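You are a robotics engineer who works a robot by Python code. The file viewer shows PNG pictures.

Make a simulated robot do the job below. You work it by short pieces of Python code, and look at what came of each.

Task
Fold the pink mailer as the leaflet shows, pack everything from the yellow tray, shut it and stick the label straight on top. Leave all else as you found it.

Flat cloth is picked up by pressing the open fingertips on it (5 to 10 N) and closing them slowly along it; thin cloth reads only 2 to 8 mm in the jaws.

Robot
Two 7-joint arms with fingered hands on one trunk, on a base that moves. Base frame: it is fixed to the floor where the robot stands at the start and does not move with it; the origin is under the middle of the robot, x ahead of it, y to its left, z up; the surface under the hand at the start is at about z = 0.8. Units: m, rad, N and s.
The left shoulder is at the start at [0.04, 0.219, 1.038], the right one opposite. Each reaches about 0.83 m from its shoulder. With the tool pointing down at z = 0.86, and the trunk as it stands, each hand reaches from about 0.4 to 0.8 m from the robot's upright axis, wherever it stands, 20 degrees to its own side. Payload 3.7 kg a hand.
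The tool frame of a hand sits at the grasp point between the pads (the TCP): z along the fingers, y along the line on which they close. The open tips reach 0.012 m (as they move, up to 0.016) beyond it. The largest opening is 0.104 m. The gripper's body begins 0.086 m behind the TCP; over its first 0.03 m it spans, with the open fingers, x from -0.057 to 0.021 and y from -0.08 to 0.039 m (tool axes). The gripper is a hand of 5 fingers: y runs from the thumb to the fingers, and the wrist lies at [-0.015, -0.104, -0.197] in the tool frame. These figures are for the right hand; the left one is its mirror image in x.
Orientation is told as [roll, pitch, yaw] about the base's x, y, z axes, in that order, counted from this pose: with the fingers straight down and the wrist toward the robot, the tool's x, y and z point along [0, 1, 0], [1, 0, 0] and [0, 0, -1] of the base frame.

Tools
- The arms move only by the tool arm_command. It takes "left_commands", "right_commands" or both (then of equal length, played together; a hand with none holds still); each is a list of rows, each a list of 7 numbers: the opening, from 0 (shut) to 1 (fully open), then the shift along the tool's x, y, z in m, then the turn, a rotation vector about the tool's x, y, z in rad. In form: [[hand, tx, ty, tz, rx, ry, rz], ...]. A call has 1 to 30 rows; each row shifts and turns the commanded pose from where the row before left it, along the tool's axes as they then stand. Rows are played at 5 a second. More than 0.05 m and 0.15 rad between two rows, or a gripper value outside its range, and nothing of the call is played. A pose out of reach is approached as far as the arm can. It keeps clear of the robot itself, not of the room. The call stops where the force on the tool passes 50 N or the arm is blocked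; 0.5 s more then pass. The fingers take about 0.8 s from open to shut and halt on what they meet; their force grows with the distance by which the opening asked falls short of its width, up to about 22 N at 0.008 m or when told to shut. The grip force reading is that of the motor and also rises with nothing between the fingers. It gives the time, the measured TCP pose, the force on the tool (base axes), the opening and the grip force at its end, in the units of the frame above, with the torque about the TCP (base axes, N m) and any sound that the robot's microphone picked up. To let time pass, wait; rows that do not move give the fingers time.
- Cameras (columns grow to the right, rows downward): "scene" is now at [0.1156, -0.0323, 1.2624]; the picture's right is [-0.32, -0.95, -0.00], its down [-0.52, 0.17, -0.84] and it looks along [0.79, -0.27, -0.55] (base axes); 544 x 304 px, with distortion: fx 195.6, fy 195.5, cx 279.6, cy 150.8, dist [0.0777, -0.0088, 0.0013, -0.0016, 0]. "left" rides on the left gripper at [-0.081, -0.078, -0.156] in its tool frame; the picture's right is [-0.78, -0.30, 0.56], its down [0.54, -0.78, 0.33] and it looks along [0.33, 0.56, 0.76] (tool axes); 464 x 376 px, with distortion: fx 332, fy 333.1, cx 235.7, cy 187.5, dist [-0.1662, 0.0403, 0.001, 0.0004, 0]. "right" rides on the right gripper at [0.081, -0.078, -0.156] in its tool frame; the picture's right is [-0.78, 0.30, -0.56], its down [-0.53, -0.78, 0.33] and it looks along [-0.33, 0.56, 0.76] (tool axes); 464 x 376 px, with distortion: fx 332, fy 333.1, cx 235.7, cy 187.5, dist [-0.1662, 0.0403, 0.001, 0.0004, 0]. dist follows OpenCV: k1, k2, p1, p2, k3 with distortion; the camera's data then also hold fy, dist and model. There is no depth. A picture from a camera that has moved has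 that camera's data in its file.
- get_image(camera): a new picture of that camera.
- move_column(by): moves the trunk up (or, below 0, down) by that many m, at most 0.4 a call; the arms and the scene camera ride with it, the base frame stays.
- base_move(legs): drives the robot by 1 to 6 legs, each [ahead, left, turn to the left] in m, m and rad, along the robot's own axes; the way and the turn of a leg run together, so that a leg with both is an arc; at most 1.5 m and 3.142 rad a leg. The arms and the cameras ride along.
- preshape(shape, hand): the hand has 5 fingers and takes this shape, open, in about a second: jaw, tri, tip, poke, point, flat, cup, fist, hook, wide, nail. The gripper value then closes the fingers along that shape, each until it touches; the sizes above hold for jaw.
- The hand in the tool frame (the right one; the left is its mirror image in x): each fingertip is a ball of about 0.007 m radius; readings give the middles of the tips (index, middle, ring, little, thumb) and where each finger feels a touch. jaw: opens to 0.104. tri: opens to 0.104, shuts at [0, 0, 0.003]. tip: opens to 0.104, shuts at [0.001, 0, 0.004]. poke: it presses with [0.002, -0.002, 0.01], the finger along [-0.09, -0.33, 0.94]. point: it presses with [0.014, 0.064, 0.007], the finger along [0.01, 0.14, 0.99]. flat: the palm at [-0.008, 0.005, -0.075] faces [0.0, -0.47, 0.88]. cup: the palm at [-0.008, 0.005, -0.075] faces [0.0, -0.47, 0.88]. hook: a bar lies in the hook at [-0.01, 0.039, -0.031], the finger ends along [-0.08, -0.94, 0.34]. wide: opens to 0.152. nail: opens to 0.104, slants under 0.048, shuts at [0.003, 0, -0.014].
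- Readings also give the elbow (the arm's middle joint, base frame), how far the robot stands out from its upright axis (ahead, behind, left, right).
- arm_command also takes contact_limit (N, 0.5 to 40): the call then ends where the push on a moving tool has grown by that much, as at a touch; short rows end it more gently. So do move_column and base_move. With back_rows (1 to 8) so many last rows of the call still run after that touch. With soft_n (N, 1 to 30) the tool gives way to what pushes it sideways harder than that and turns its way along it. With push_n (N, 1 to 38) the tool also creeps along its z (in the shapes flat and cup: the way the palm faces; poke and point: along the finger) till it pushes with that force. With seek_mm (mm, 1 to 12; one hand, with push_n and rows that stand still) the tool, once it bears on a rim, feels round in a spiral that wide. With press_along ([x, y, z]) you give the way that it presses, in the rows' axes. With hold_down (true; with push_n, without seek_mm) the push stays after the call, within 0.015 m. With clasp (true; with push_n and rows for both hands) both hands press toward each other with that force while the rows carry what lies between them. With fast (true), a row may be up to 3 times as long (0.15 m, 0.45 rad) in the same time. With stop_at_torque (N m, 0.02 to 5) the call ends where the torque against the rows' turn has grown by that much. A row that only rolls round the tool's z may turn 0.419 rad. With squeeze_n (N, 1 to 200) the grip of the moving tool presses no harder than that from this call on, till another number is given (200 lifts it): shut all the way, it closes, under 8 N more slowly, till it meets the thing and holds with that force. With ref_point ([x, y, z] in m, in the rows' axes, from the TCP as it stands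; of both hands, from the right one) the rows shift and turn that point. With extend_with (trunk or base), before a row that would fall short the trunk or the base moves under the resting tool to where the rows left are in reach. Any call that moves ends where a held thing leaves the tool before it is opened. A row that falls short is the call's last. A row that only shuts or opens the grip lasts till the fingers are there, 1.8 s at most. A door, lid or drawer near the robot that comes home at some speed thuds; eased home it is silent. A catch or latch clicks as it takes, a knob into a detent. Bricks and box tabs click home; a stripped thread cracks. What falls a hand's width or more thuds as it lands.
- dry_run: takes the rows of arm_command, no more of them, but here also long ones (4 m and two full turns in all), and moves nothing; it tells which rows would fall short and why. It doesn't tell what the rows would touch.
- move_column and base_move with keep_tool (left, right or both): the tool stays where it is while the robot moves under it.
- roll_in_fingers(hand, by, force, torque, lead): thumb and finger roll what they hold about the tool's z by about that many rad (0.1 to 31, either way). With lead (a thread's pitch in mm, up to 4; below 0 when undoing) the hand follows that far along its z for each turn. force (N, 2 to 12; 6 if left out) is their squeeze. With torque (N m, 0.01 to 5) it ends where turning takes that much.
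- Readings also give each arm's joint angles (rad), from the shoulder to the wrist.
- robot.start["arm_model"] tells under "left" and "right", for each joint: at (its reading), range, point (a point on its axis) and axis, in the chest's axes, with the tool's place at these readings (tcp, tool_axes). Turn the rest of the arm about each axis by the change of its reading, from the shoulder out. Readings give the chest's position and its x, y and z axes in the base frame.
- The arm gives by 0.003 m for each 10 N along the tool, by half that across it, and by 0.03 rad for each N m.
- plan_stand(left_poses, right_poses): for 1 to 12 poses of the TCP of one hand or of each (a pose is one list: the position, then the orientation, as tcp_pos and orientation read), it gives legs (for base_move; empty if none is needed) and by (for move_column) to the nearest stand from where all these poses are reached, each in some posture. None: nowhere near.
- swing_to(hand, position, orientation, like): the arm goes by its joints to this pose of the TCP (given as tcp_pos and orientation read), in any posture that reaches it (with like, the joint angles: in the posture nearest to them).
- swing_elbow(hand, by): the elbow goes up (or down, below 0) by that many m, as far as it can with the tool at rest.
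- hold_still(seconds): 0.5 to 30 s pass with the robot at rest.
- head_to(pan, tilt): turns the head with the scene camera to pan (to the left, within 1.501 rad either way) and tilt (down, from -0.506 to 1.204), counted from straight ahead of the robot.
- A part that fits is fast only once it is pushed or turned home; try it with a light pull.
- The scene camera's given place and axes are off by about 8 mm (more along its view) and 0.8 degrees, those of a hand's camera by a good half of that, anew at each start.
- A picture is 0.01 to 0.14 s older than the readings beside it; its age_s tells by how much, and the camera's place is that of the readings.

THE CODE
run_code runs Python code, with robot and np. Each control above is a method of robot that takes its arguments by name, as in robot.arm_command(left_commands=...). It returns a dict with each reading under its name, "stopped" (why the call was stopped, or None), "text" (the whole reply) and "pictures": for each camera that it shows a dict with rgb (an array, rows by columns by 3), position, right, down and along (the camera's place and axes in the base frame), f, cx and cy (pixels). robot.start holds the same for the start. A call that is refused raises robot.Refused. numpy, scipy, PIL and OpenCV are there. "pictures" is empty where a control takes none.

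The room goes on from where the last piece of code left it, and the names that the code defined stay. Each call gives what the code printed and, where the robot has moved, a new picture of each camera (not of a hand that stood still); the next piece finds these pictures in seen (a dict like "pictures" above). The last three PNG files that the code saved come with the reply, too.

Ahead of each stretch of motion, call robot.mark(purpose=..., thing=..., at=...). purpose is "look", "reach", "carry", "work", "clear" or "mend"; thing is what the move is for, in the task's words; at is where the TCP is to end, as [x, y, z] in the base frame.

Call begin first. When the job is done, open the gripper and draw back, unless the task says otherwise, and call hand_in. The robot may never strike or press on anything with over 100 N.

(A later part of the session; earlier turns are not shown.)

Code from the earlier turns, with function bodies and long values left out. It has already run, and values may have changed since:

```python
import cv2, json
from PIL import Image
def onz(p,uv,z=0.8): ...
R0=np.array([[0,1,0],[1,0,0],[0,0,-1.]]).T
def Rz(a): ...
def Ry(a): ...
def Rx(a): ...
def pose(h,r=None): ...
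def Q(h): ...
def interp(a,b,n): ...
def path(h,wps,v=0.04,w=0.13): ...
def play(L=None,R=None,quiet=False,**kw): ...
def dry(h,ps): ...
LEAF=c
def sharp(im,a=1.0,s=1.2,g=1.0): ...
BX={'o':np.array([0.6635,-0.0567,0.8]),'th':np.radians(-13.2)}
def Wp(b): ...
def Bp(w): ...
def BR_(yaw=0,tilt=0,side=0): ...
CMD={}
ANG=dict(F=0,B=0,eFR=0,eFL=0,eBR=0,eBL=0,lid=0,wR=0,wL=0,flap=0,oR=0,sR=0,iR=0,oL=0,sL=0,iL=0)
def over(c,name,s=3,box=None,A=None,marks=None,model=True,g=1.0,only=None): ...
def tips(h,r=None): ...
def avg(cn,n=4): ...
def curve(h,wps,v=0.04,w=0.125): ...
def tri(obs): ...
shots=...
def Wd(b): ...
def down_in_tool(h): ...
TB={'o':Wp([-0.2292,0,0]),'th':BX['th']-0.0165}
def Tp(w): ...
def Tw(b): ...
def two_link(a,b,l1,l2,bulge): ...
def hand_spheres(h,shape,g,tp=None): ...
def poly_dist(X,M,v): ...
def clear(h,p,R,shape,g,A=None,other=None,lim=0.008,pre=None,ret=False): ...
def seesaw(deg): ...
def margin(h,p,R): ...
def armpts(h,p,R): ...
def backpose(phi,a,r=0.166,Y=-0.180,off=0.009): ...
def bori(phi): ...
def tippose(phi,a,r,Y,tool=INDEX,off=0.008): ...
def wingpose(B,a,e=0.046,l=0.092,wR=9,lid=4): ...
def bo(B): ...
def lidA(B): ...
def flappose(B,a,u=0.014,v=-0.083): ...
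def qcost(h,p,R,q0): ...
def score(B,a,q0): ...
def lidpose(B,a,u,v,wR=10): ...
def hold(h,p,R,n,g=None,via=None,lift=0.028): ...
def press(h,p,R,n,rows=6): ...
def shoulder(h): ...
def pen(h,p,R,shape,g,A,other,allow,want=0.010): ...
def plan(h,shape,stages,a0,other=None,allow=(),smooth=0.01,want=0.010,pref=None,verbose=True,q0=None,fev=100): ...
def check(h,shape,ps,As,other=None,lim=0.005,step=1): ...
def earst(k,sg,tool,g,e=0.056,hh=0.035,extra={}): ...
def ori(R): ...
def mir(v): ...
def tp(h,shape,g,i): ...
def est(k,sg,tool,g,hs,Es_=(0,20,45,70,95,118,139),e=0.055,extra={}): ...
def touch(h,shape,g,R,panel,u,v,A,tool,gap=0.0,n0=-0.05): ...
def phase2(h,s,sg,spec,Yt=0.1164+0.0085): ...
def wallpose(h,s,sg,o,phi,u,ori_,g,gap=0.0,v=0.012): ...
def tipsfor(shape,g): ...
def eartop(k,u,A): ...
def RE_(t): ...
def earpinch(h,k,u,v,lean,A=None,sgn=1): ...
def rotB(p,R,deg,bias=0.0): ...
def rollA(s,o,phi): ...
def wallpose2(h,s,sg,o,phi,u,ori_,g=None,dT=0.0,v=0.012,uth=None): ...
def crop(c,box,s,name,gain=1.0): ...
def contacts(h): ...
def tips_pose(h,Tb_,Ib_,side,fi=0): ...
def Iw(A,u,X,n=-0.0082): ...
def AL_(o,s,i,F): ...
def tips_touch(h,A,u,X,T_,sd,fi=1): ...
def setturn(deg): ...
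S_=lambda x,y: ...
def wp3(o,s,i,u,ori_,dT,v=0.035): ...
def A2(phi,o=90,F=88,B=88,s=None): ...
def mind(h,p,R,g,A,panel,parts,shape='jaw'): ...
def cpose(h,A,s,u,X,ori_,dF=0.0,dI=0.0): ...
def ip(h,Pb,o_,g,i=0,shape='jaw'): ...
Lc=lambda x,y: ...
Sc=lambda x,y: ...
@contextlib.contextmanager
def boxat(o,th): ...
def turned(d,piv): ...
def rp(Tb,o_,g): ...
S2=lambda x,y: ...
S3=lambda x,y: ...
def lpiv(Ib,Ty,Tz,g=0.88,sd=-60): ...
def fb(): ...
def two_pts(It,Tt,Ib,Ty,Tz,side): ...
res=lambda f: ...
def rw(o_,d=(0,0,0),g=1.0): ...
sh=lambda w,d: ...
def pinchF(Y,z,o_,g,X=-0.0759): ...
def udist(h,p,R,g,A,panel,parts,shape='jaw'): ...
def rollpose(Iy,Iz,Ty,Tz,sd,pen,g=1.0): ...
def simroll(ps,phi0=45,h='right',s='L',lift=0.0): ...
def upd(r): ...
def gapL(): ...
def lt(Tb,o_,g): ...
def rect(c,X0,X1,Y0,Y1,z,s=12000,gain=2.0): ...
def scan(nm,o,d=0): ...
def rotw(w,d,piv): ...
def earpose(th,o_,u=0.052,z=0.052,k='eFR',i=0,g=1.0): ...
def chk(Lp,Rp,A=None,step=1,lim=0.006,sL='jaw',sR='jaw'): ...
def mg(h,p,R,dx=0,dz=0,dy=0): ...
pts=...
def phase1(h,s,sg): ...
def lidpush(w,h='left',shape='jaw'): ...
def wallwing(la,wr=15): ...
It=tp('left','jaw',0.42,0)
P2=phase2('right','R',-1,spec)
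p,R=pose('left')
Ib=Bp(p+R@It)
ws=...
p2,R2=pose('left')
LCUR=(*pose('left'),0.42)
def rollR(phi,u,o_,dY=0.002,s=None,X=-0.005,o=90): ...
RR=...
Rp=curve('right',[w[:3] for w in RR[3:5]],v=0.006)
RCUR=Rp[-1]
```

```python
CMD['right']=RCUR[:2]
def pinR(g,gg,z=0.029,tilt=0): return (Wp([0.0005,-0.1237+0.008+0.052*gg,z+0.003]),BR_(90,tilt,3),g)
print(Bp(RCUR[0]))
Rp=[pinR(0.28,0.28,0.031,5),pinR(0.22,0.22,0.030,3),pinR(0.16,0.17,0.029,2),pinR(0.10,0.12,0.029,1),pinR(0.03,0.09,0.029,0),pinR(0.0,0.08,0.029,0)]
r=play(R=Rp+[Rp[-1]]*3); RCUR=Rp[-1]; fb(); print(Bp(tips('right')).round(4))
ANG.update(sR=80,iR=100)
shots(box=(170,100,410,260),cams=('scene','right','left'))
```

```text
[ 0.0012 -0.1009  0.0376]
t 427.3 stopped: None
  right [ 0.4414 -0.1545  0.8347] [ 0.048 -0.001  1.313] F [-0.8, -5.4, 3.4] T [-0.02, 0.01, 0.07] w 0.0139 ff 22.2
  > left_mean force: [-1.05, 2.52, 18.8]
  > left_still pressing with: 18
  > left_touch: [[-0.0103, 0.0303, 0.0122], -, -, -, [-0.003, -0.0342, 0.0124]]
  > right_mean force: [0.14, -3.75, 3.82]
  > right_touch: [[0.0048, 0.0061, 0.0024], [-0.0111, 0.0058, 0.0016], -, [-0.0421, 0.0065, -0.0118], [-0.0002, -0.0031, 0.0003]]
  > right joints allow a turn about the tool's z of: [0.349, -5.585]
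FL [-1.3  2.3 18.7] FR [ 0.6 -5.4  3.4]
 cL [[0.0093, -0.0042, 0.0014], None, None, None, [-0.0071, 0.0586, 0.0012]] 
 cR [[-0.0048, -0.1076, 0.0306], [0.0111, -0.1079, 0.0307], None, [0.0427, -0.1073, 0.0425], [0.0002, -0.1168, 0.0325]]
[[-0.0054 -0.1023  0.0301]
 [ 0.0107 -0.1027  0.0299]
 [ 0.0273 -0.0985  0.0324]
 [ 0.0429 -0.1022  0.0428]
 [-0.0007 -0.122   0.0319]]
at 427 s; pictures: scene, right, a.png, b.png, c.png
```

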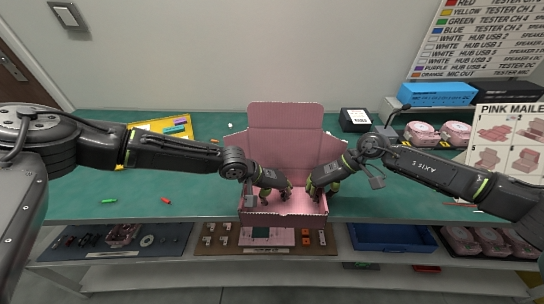

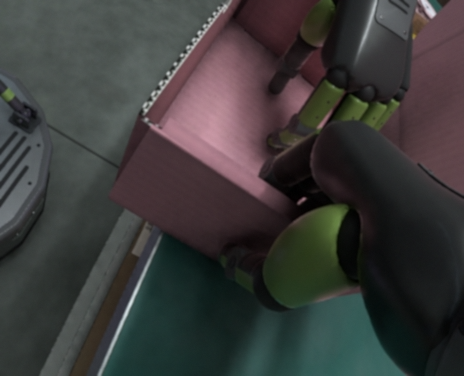

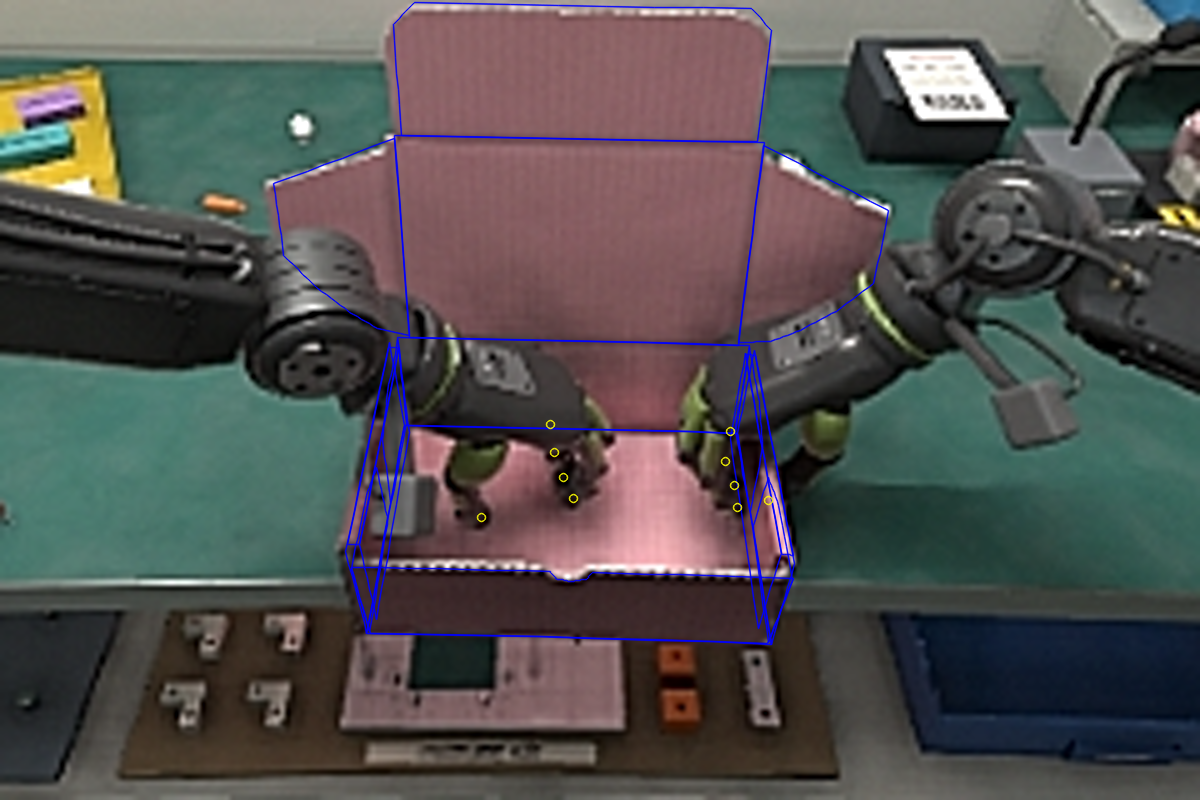

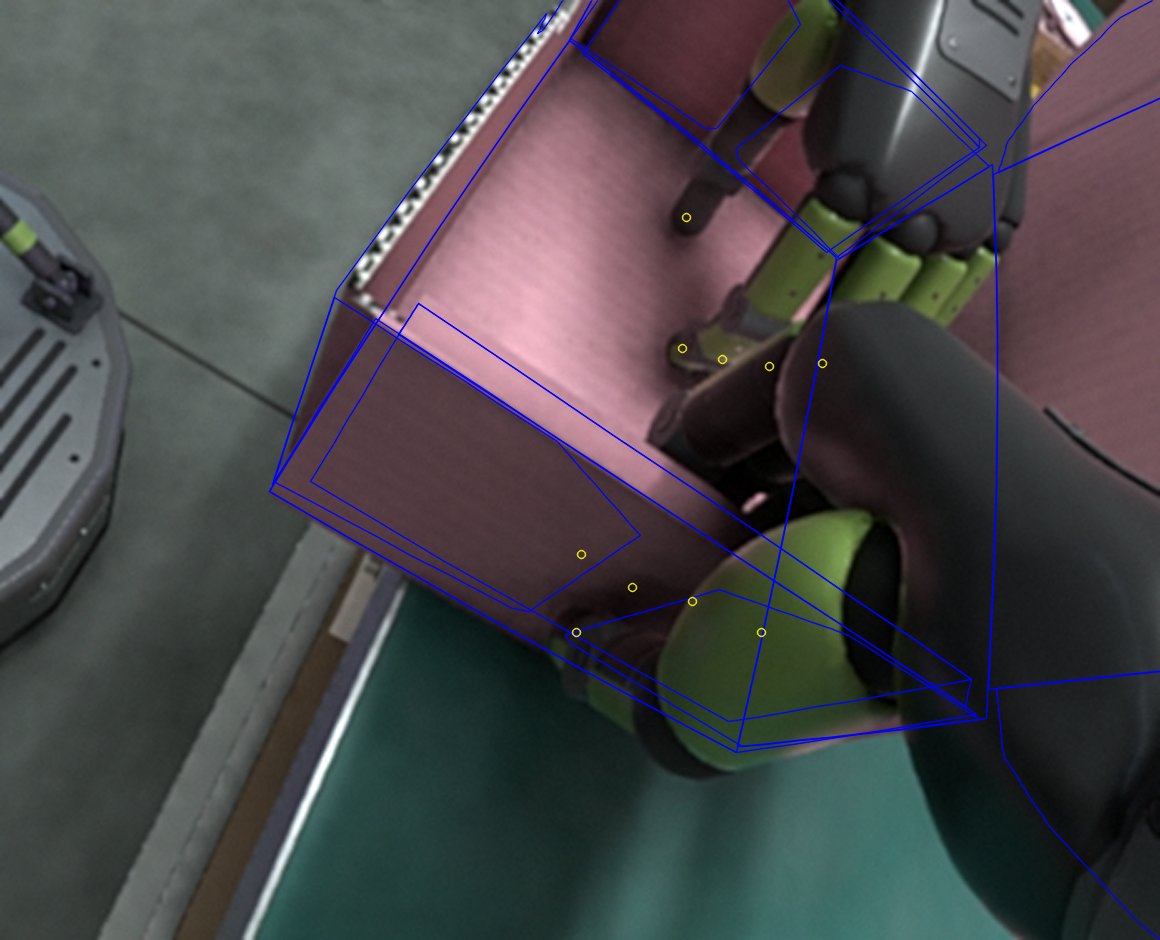

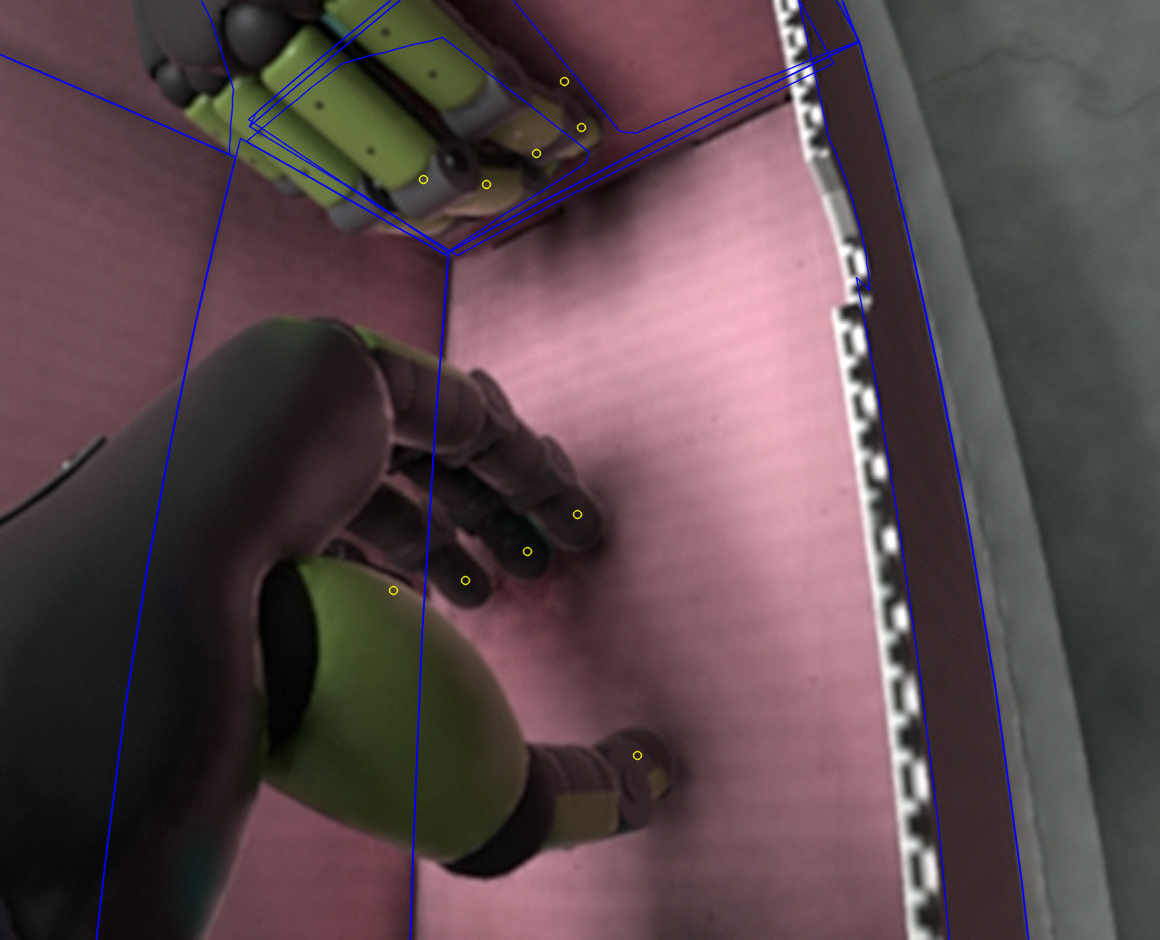

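```python
CMD['right']=RCUR[:2]
print(Bp(RCUR[0]),Bp(pose('right')[0]))
W1=(Wp([0.0005,-0.1128,0.022]),BR_(90,10,2),0.0); W2=(Wp([0.0005,-0.1130,0.011]),BR_(90,10,2),0.0)
Rp=interp(RCUR,W1,4)+interp(W1,W2,4)
robot.mark(purpose='work',thing='pink mailer right wall tabs',at=W2[0].tolist())
r=play(R=Rp+[Rp[-1]]*2); RCUR=Rp[-1]; fb(); print(Bp(tips('right')).round(4),Bp(pose('right')[0]),ori(pose('right')[1]))
shots(box=(170,100,410,260),cams=('scene','right','left'),model=False)
```

```text
[ 0.0005 -0.1115  0.032 ] [ 0.0001 -0.1137  0.0328]
  SOUND> heard: click, click
  off right [-0.0006 -0.002   0.0177] 0.019
t 429.8 stopped: None
  right [ 0.4414 -0.1559  0.8306] [ 0.02  -0.184  1.324] F [-5.2, -8.4, 32.4] T [-0.07, -0.08, 0.16] w 0.0146 ff 22.0
  > left_mean force: [1.98, 2.11, 17.79]
  > left_still pressing with: 18
  > left_touch: [[-0.0099, 0.0309, 0.0113], -, -, -, [-0.004, -0.0326, 0.0125]]
  > right_mean force: [-4.49, -9.33, 31.76]
  > right_touch: [[0.0057, 0.0074, 0.0022], [-0.0113, 0.0072, 0.0008], [-0.0275, 0.007, -0.0019], [-0.0427, 0.0085, -0.0133], [0.0014, -0.0015, 0.0005]]
  > right joints allow a turn about the tool's z of: [0.524, -5.585]
  > heard: click, click
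FL [ 2.   2.5 17.6] FR [-2.9 -9.4 32.4]
 cL [[0.0103, -0.0037, 0.0017], None, None, None, [-0.0072, 0.0577, 0.0006]] 
 cR [[-0.0054, -0.1075, 0.028], [0.0116, -0.1077, 0.029], [0.0279, -0.1081, 0.0313], [0.0433, -0.1085, 0.0425], [-0.001, -0.1165, 0.0279]]
[[-0.0054 -0.1034  0.0282]
 [ 0.0123 -0.1031  0.0287]
 [ 0.0276 -0.101   0.032 ]
 [ 0.0425 -0.1035  0.0417]
 [ 0.0003 -0.1216  0.0276]] [ 0.0004 -0.1151  0.0287] [90.5787 10.5424  1.1459]
at 430 s; pictures: scene, right, a.png, b.png, c.png
```

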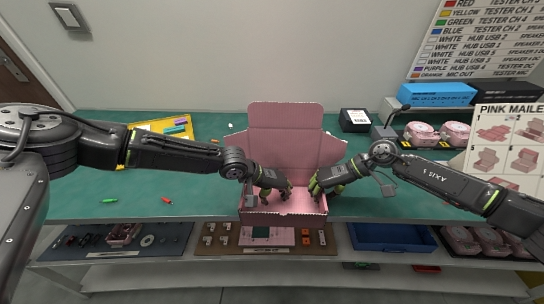

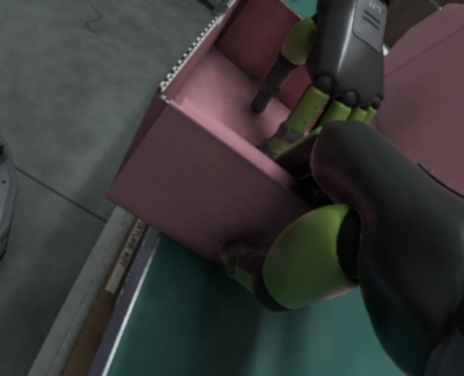

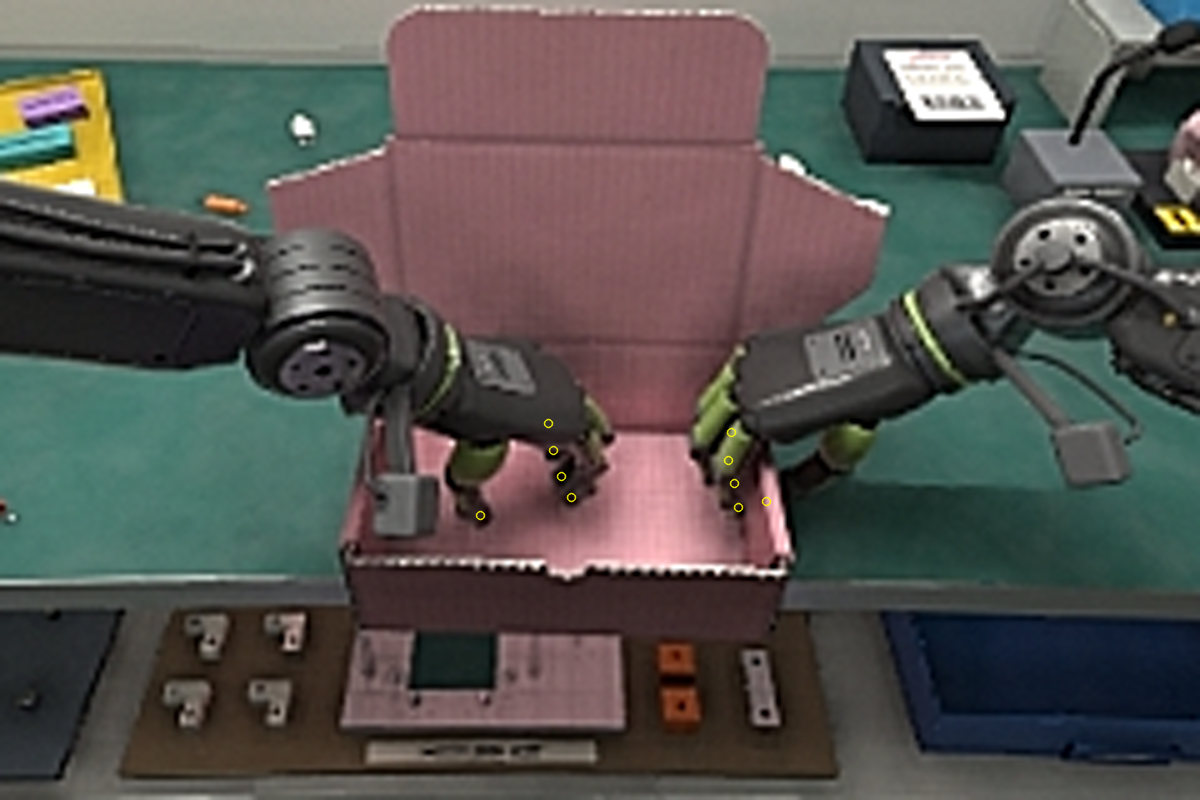

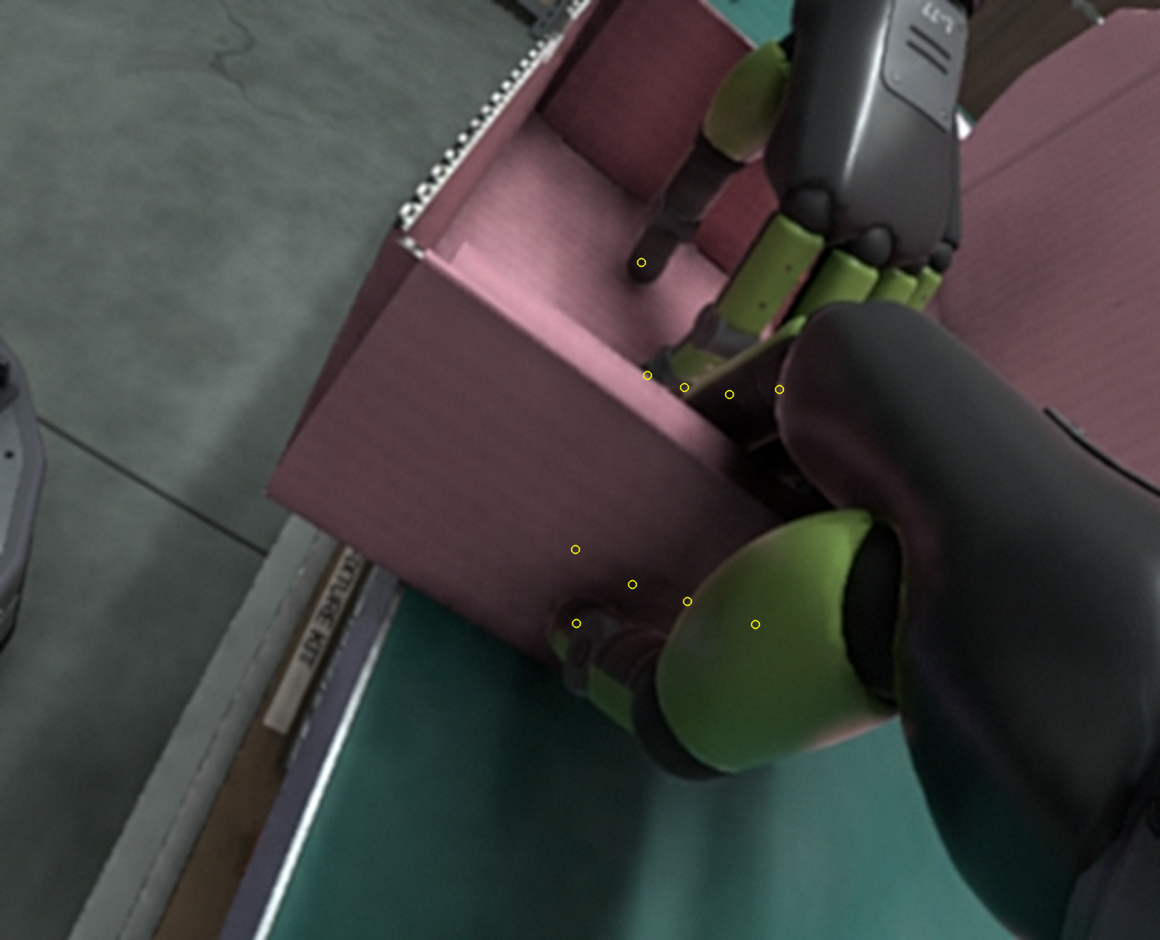

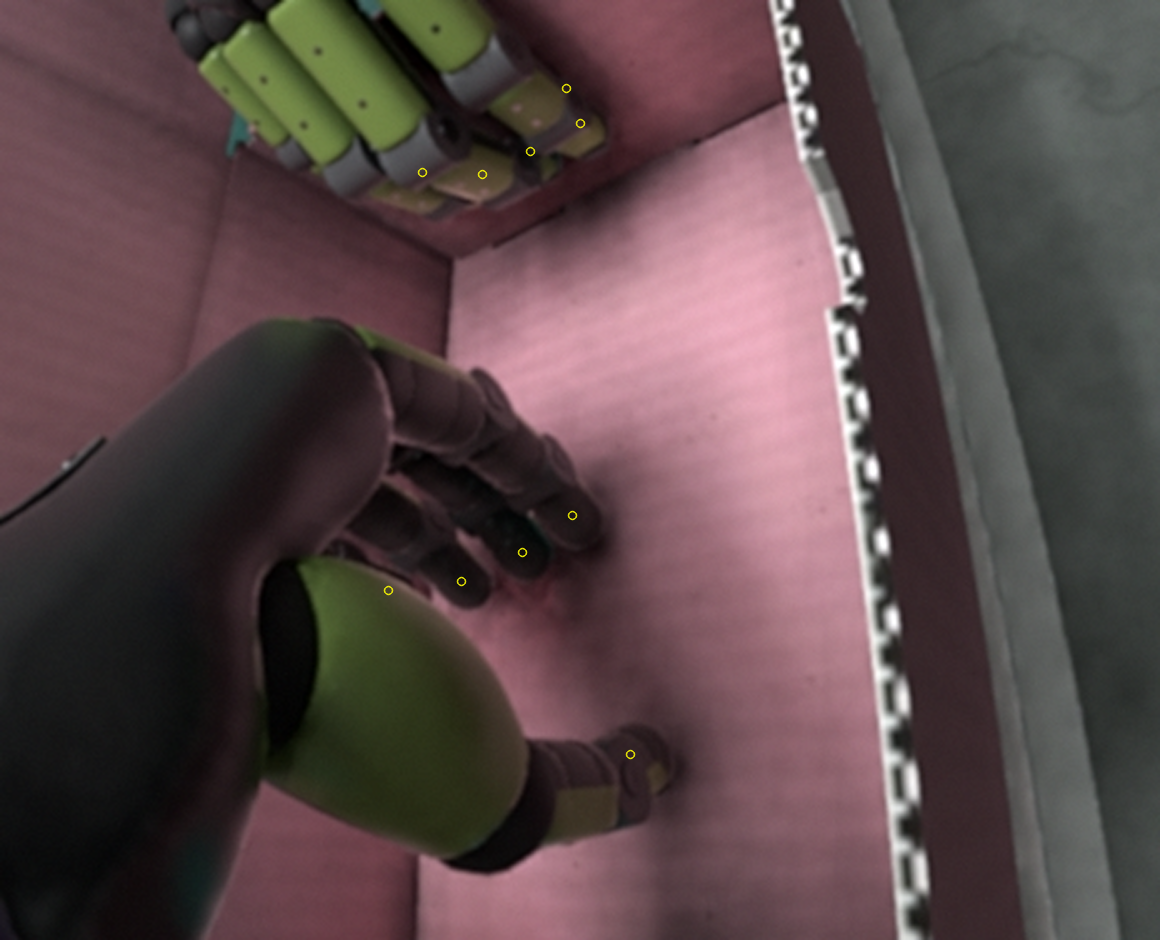

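```python
ANG.update(sR=90,iR=90,F=87,B=87)
im=sharp(LEAF['rgb'],0.9,1.0,1.7)[70:340,0:300]
im=cv2.resize(np.ascontiguousarray(np.rot90(im,1)),None,fx=4,fy=4,interpolation=cv2.INTER_CUBIC); Image.fromarray(im).save('a.png')
s=avg('scene',6); crop(s,(455,95,544,215),10,'b.png',1.0)
print(Tp(np.array([0.0266,0.0752,0.8])))
```

```text
[-0.4208 -0.0127 -0.0019]
at 430 s; pictures: a.png, b.png
```

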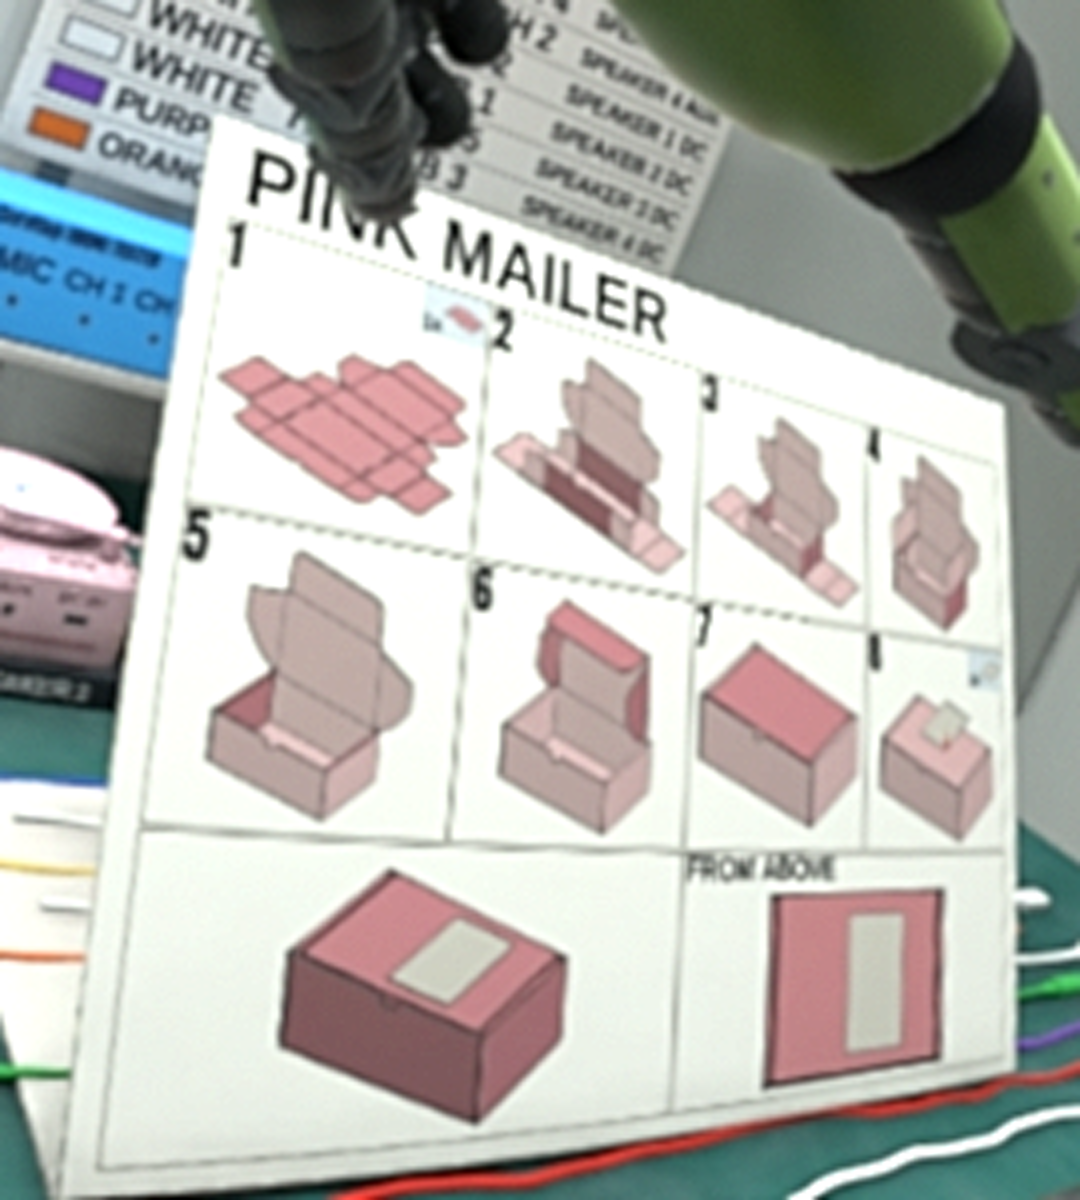

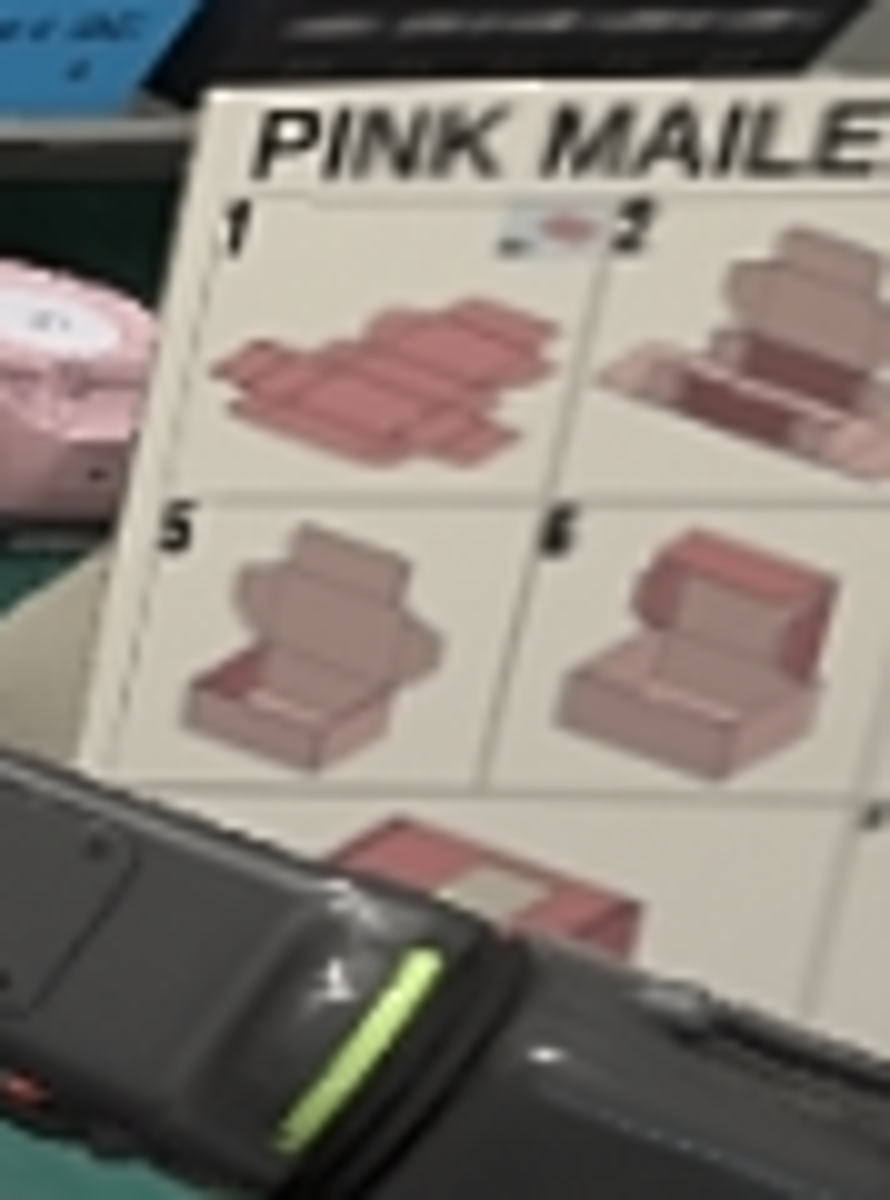

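```python
def TR_(yaw=0,tilt=0,side=0): return Rz(TB['th']+np.radians(yaw))@Ry(-np.radians(tilt))@Rx(np.radians(side))@R0
CMD['right']=RCUR[:2]
Ru=(Wp([0.0005,-0.1145,0.0292]),BR_(90,10,2),0.0)
robot.mark(purpose='clear',thing='pink mailer base',at=Tw([0.10,0.33,0.2]).tolist())
r=play(R=interp(RCUR,Ru,3)+[Ru],quiet=True); RCUR=Ru; fb()
CMD['left']=None; pl,Rl=pose('left')
HV=(Tw([0.12,0.36,0.20]),TR_(5,5,0),1.0)
Lp=curve('left',[(pl+[0,0,0.03],Rl,0.42),(Wp([-0.005,0.035,0.125]),BR_(-62,0,3),0.42),(Wp([-0.0,0.18,0.175]),BR_(-35,3,0),0.7),HV],v=0.035,w=0.12)
chk(Lp,None,step=1); dry('left',Lp)
onew=Tw([0.20,0.02,0]); thnew=TB['th']
with boxat(onew,thnew): Rn=(Wp([0.0005,-0.1145,0.0292]),BR_(90,10,2),0.0)
CMD['right']=RCUR[:2]; Rp=path('right',[Rn],v=0.018); print(len(Lp),len(Rp)); dry('right',Rp)
```

```text
FL [-1.1  1.  16.9] FR [ 0.1 -3.9  3.7]
 cL [[0.0101, -0.0036, 0.003], None, None, None, [-0.0087, 0.0579, 0.0018]] 
 cR [[-0.0053, -0.1091, 0.03], [0.0116, -0.1096, 0.0295], [0.0282, -0.1088, 0.0325], [0.0436, -0.109, 0.043], [0.0002, -0.1176, 0.0297]]
left every row is in reach
left fingertips at the last pose, as now bent (base frame): [[0.666, 0.302, 0.993], [0.669, 0.319, 0.994], [0.671, 0.336, 0.998], [0.674, 0.349, 1.01], [0.609, 0.316, 0.99]]
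14 10
right every row is in reach
right fingertips at the last pose, as now bent (base frame): [[0.608, -0.136, 0.83], [0.625, -0.138, 0.83], [0.64, -0.142, 0.833], [0.655, -0.147, 0.843], [0.609, -0.155, 0.83]]
at 431 s; pictures: scene
```

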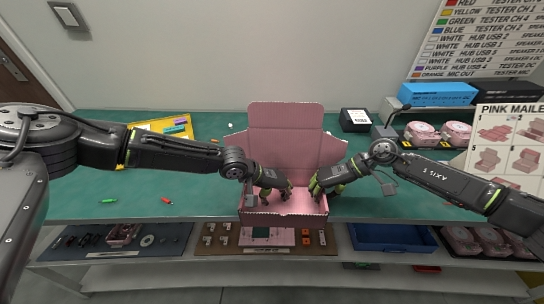

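```python
Rn=sh(Rn,[0,0,0.0012]); CMD['right']=RCUR[:2]; Rp=[RCUR]*8+curve('right',[sh(RCUR,[0.004,0,0.0012]),Rn],v=0.018)
robot.mark(purpose='carry',thing='pink mailer (back onto the bench)',at=Rn[0].tolist())
r=play(L=Lp,R=Rp); LCUR,RCUR=Lp[-1],Rp[-1]
BX['o'],BX['th']=onew.copy(),thnew; fb()
C={k:avg(k,4) for k in('scene','right','left')}
over(C['scene'],'a.png',4,(90,90,410,240)); over(C['right'],'b.png',2.2); over(C['left'],'c.png',2.8,model=False)
```

```text
off left [-0.0004 -0.0008 -0.006 ] 0.012
t 435.8 stopped: None
  left [0.6387 0.3114 0.9959] [ 0.011 -0.086 -0.143] F [-0.7, 0.4, 0.2] T [-0.04, 0.0, 0.0] w 0.104 ff 0.1
  right [ 0.6123 -0.1476  0.8329] [ 0.037 -0.177  1.336] F [-0.7, 1.0, 2.8] T [-0.04, 0.03, 0.07] w 0.0109 ff 21.7
  > right_touch: [[0.0077, 0.0092, 0.0023], [-0.0101, 0.0071, 0.0021], [-0.0272, 0.0062, -0.0014], [-0.0424, 0.0066, -0.0141], [0.0016, -0.0011, 0.0014]]
  > left joints allow a turn about the tool's z of: [2.269, -2.793]
  > right joints allow a turn about the tool's z of: [0.0, 0.0]
FL [-0.8  0.2  0.2] FR [-0.9  0.8  2.8]
 cL None 
 cR [[-0.0072, -0.104, 0.0306], [0.0106, -0.106, 0.0298], [0.0279, -0.1074, 0.0325], [0.0435, -0.1092, 0.0445], [-0.001, -0.1143, 0.0295]]
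at 436 s; pictures: scene, right, left, a.png, b.png, c.png
```

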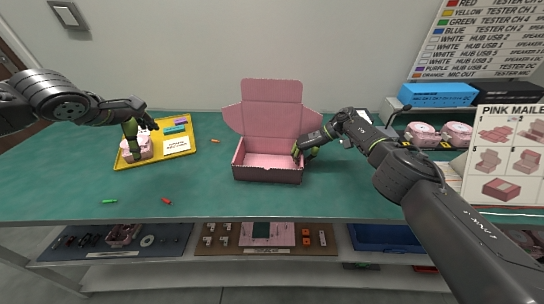

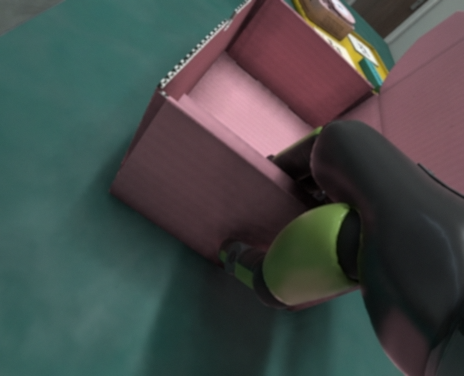

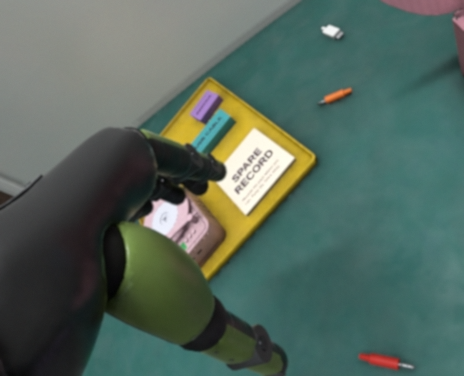

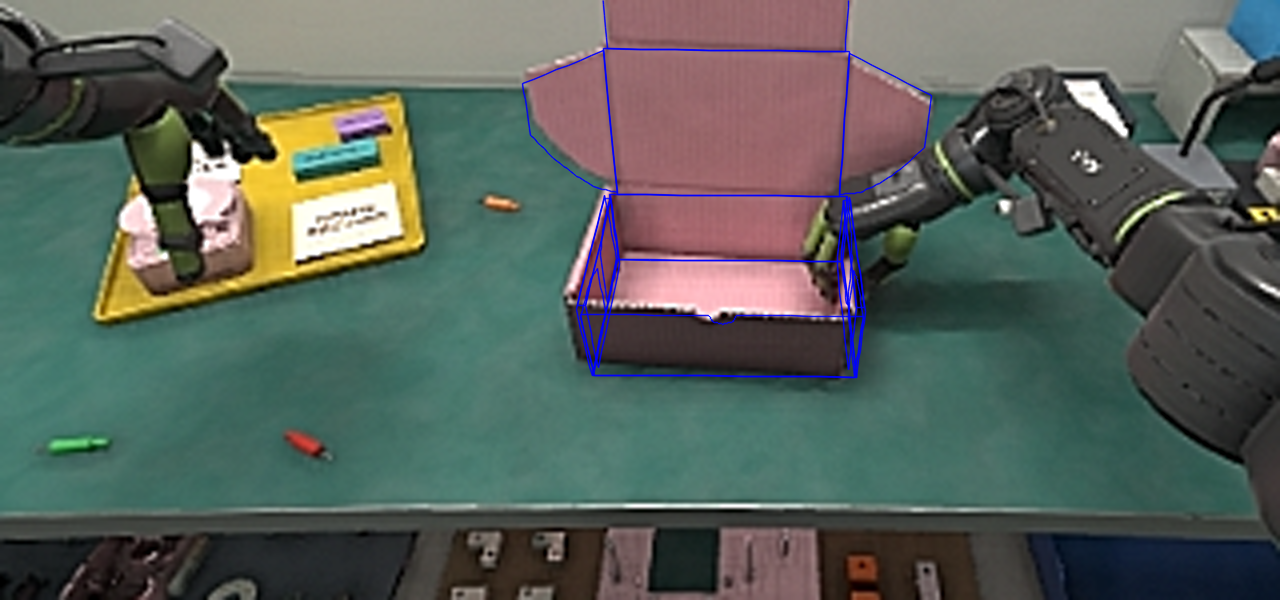

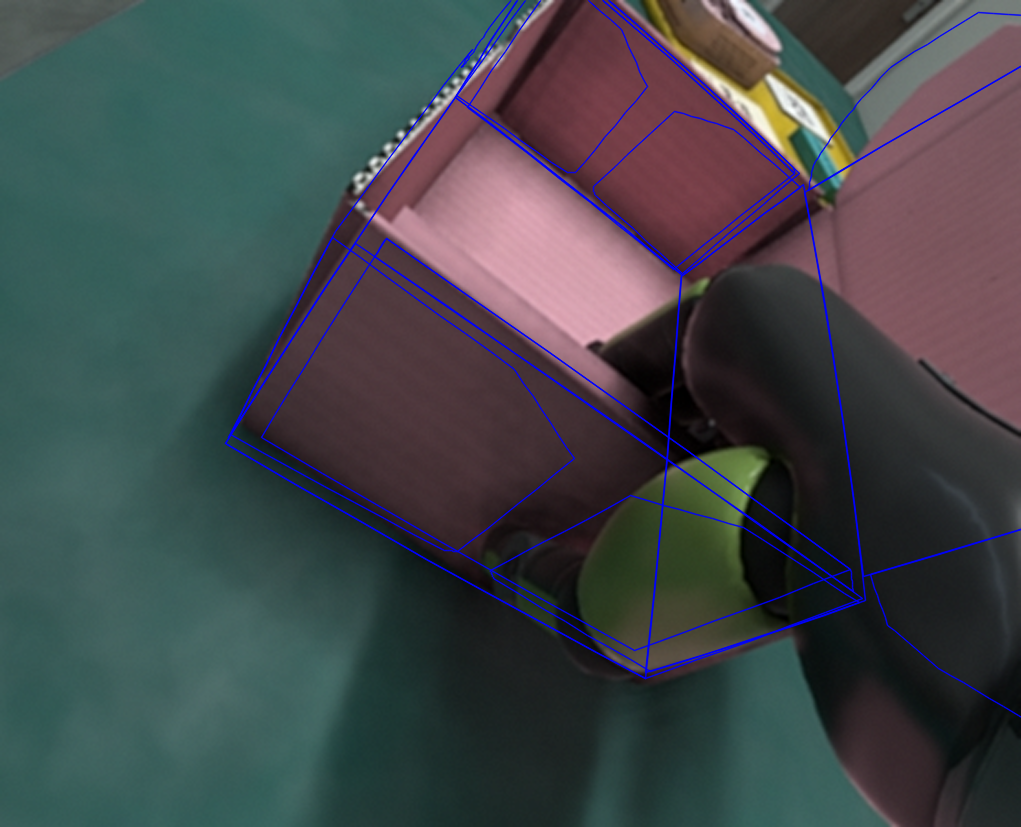

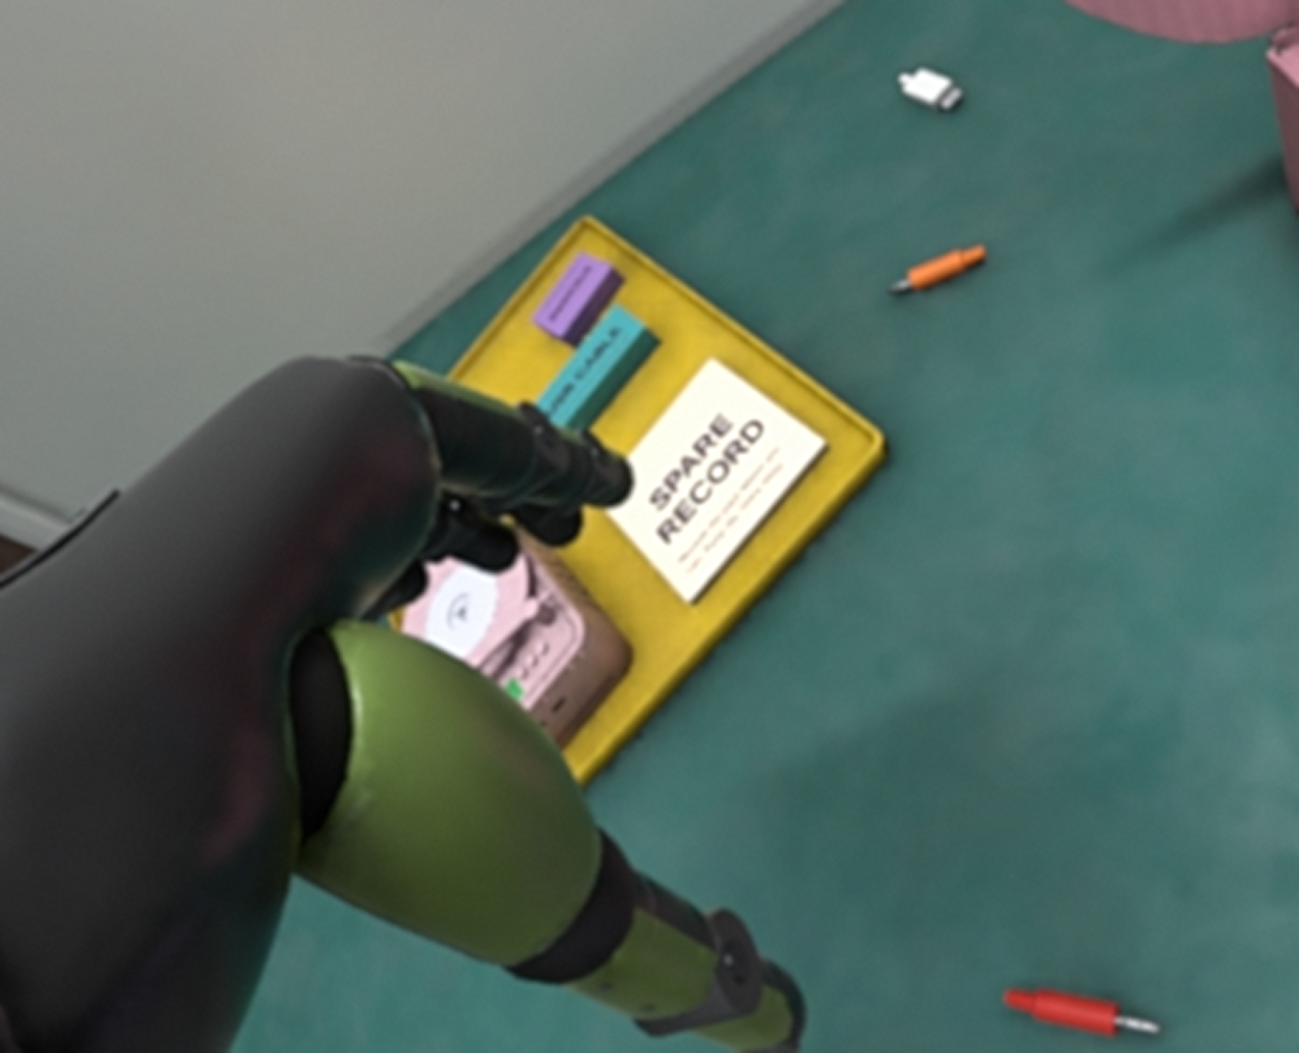

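```python
Ls=lambda x,y:(x/2.8,y/2.8); Ss=lambda x,y:(90+x/4,90+y/4)
def T3(a,b):
    o=tri([(C['left'],Ls(*a)),(C['scene'],Ss(*b))]); o=o[0] if isinstance(o,tuple) else o; return Tp(np.ravel(o)).round(3)
for nm,a,b in [('tray far right',(585,215),(402,95)),('tray near right',(888,440),(423,247)),('rec far right',(715,357),(393,183)),('rec near right',(826,443),(402,237)),('rec near left',(692,600),(296,260)),('purple far right',(580,252),(380,109)),('purple far left',(532,318),(335,117)),('teal far right',(617,306),(377,138))]:
    print(nm,T3(a,b),Tp(np.ravel(onz(C['left'],Ls(*a),0.8019+0.01))).round(3))
crop(pts[0][0],(100,105,210,180),12,'a.png',1.0)
crop(robot.start['pictures']['scene'],(0,60,544,304),2,'b.png',1.0)
crop(C['left'],(130,60,330,290),6,'c.png',0.9)
```

```text
tray far right [ 0.607  0.463 -0.009] [0.574 0.452 0.01 ]
tray near right [0.285 0.33  0.006] [0.282 0.329 0.01 ]
rec far right [0.387 0.395 0.01 ] [0.386 0.395 0.01 ]
rec near right [0.303 0.358 0.004] [0.299 0.356 0.01 ]
rec near left [0.258 0.44  0.012] [0.259 0.442 0.01 ]
purple far right [0.539 0.461 0.012] [0.542 0.462 0.01 ]
purple far left [0.523 0.512 0.006] [0.514 0.509 0.01 ]
teal far right [0.482 0.448 0.004] [0.471 0.445 0.01 ]
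at 436 s; pictures: a.png, b.png, c.png
```

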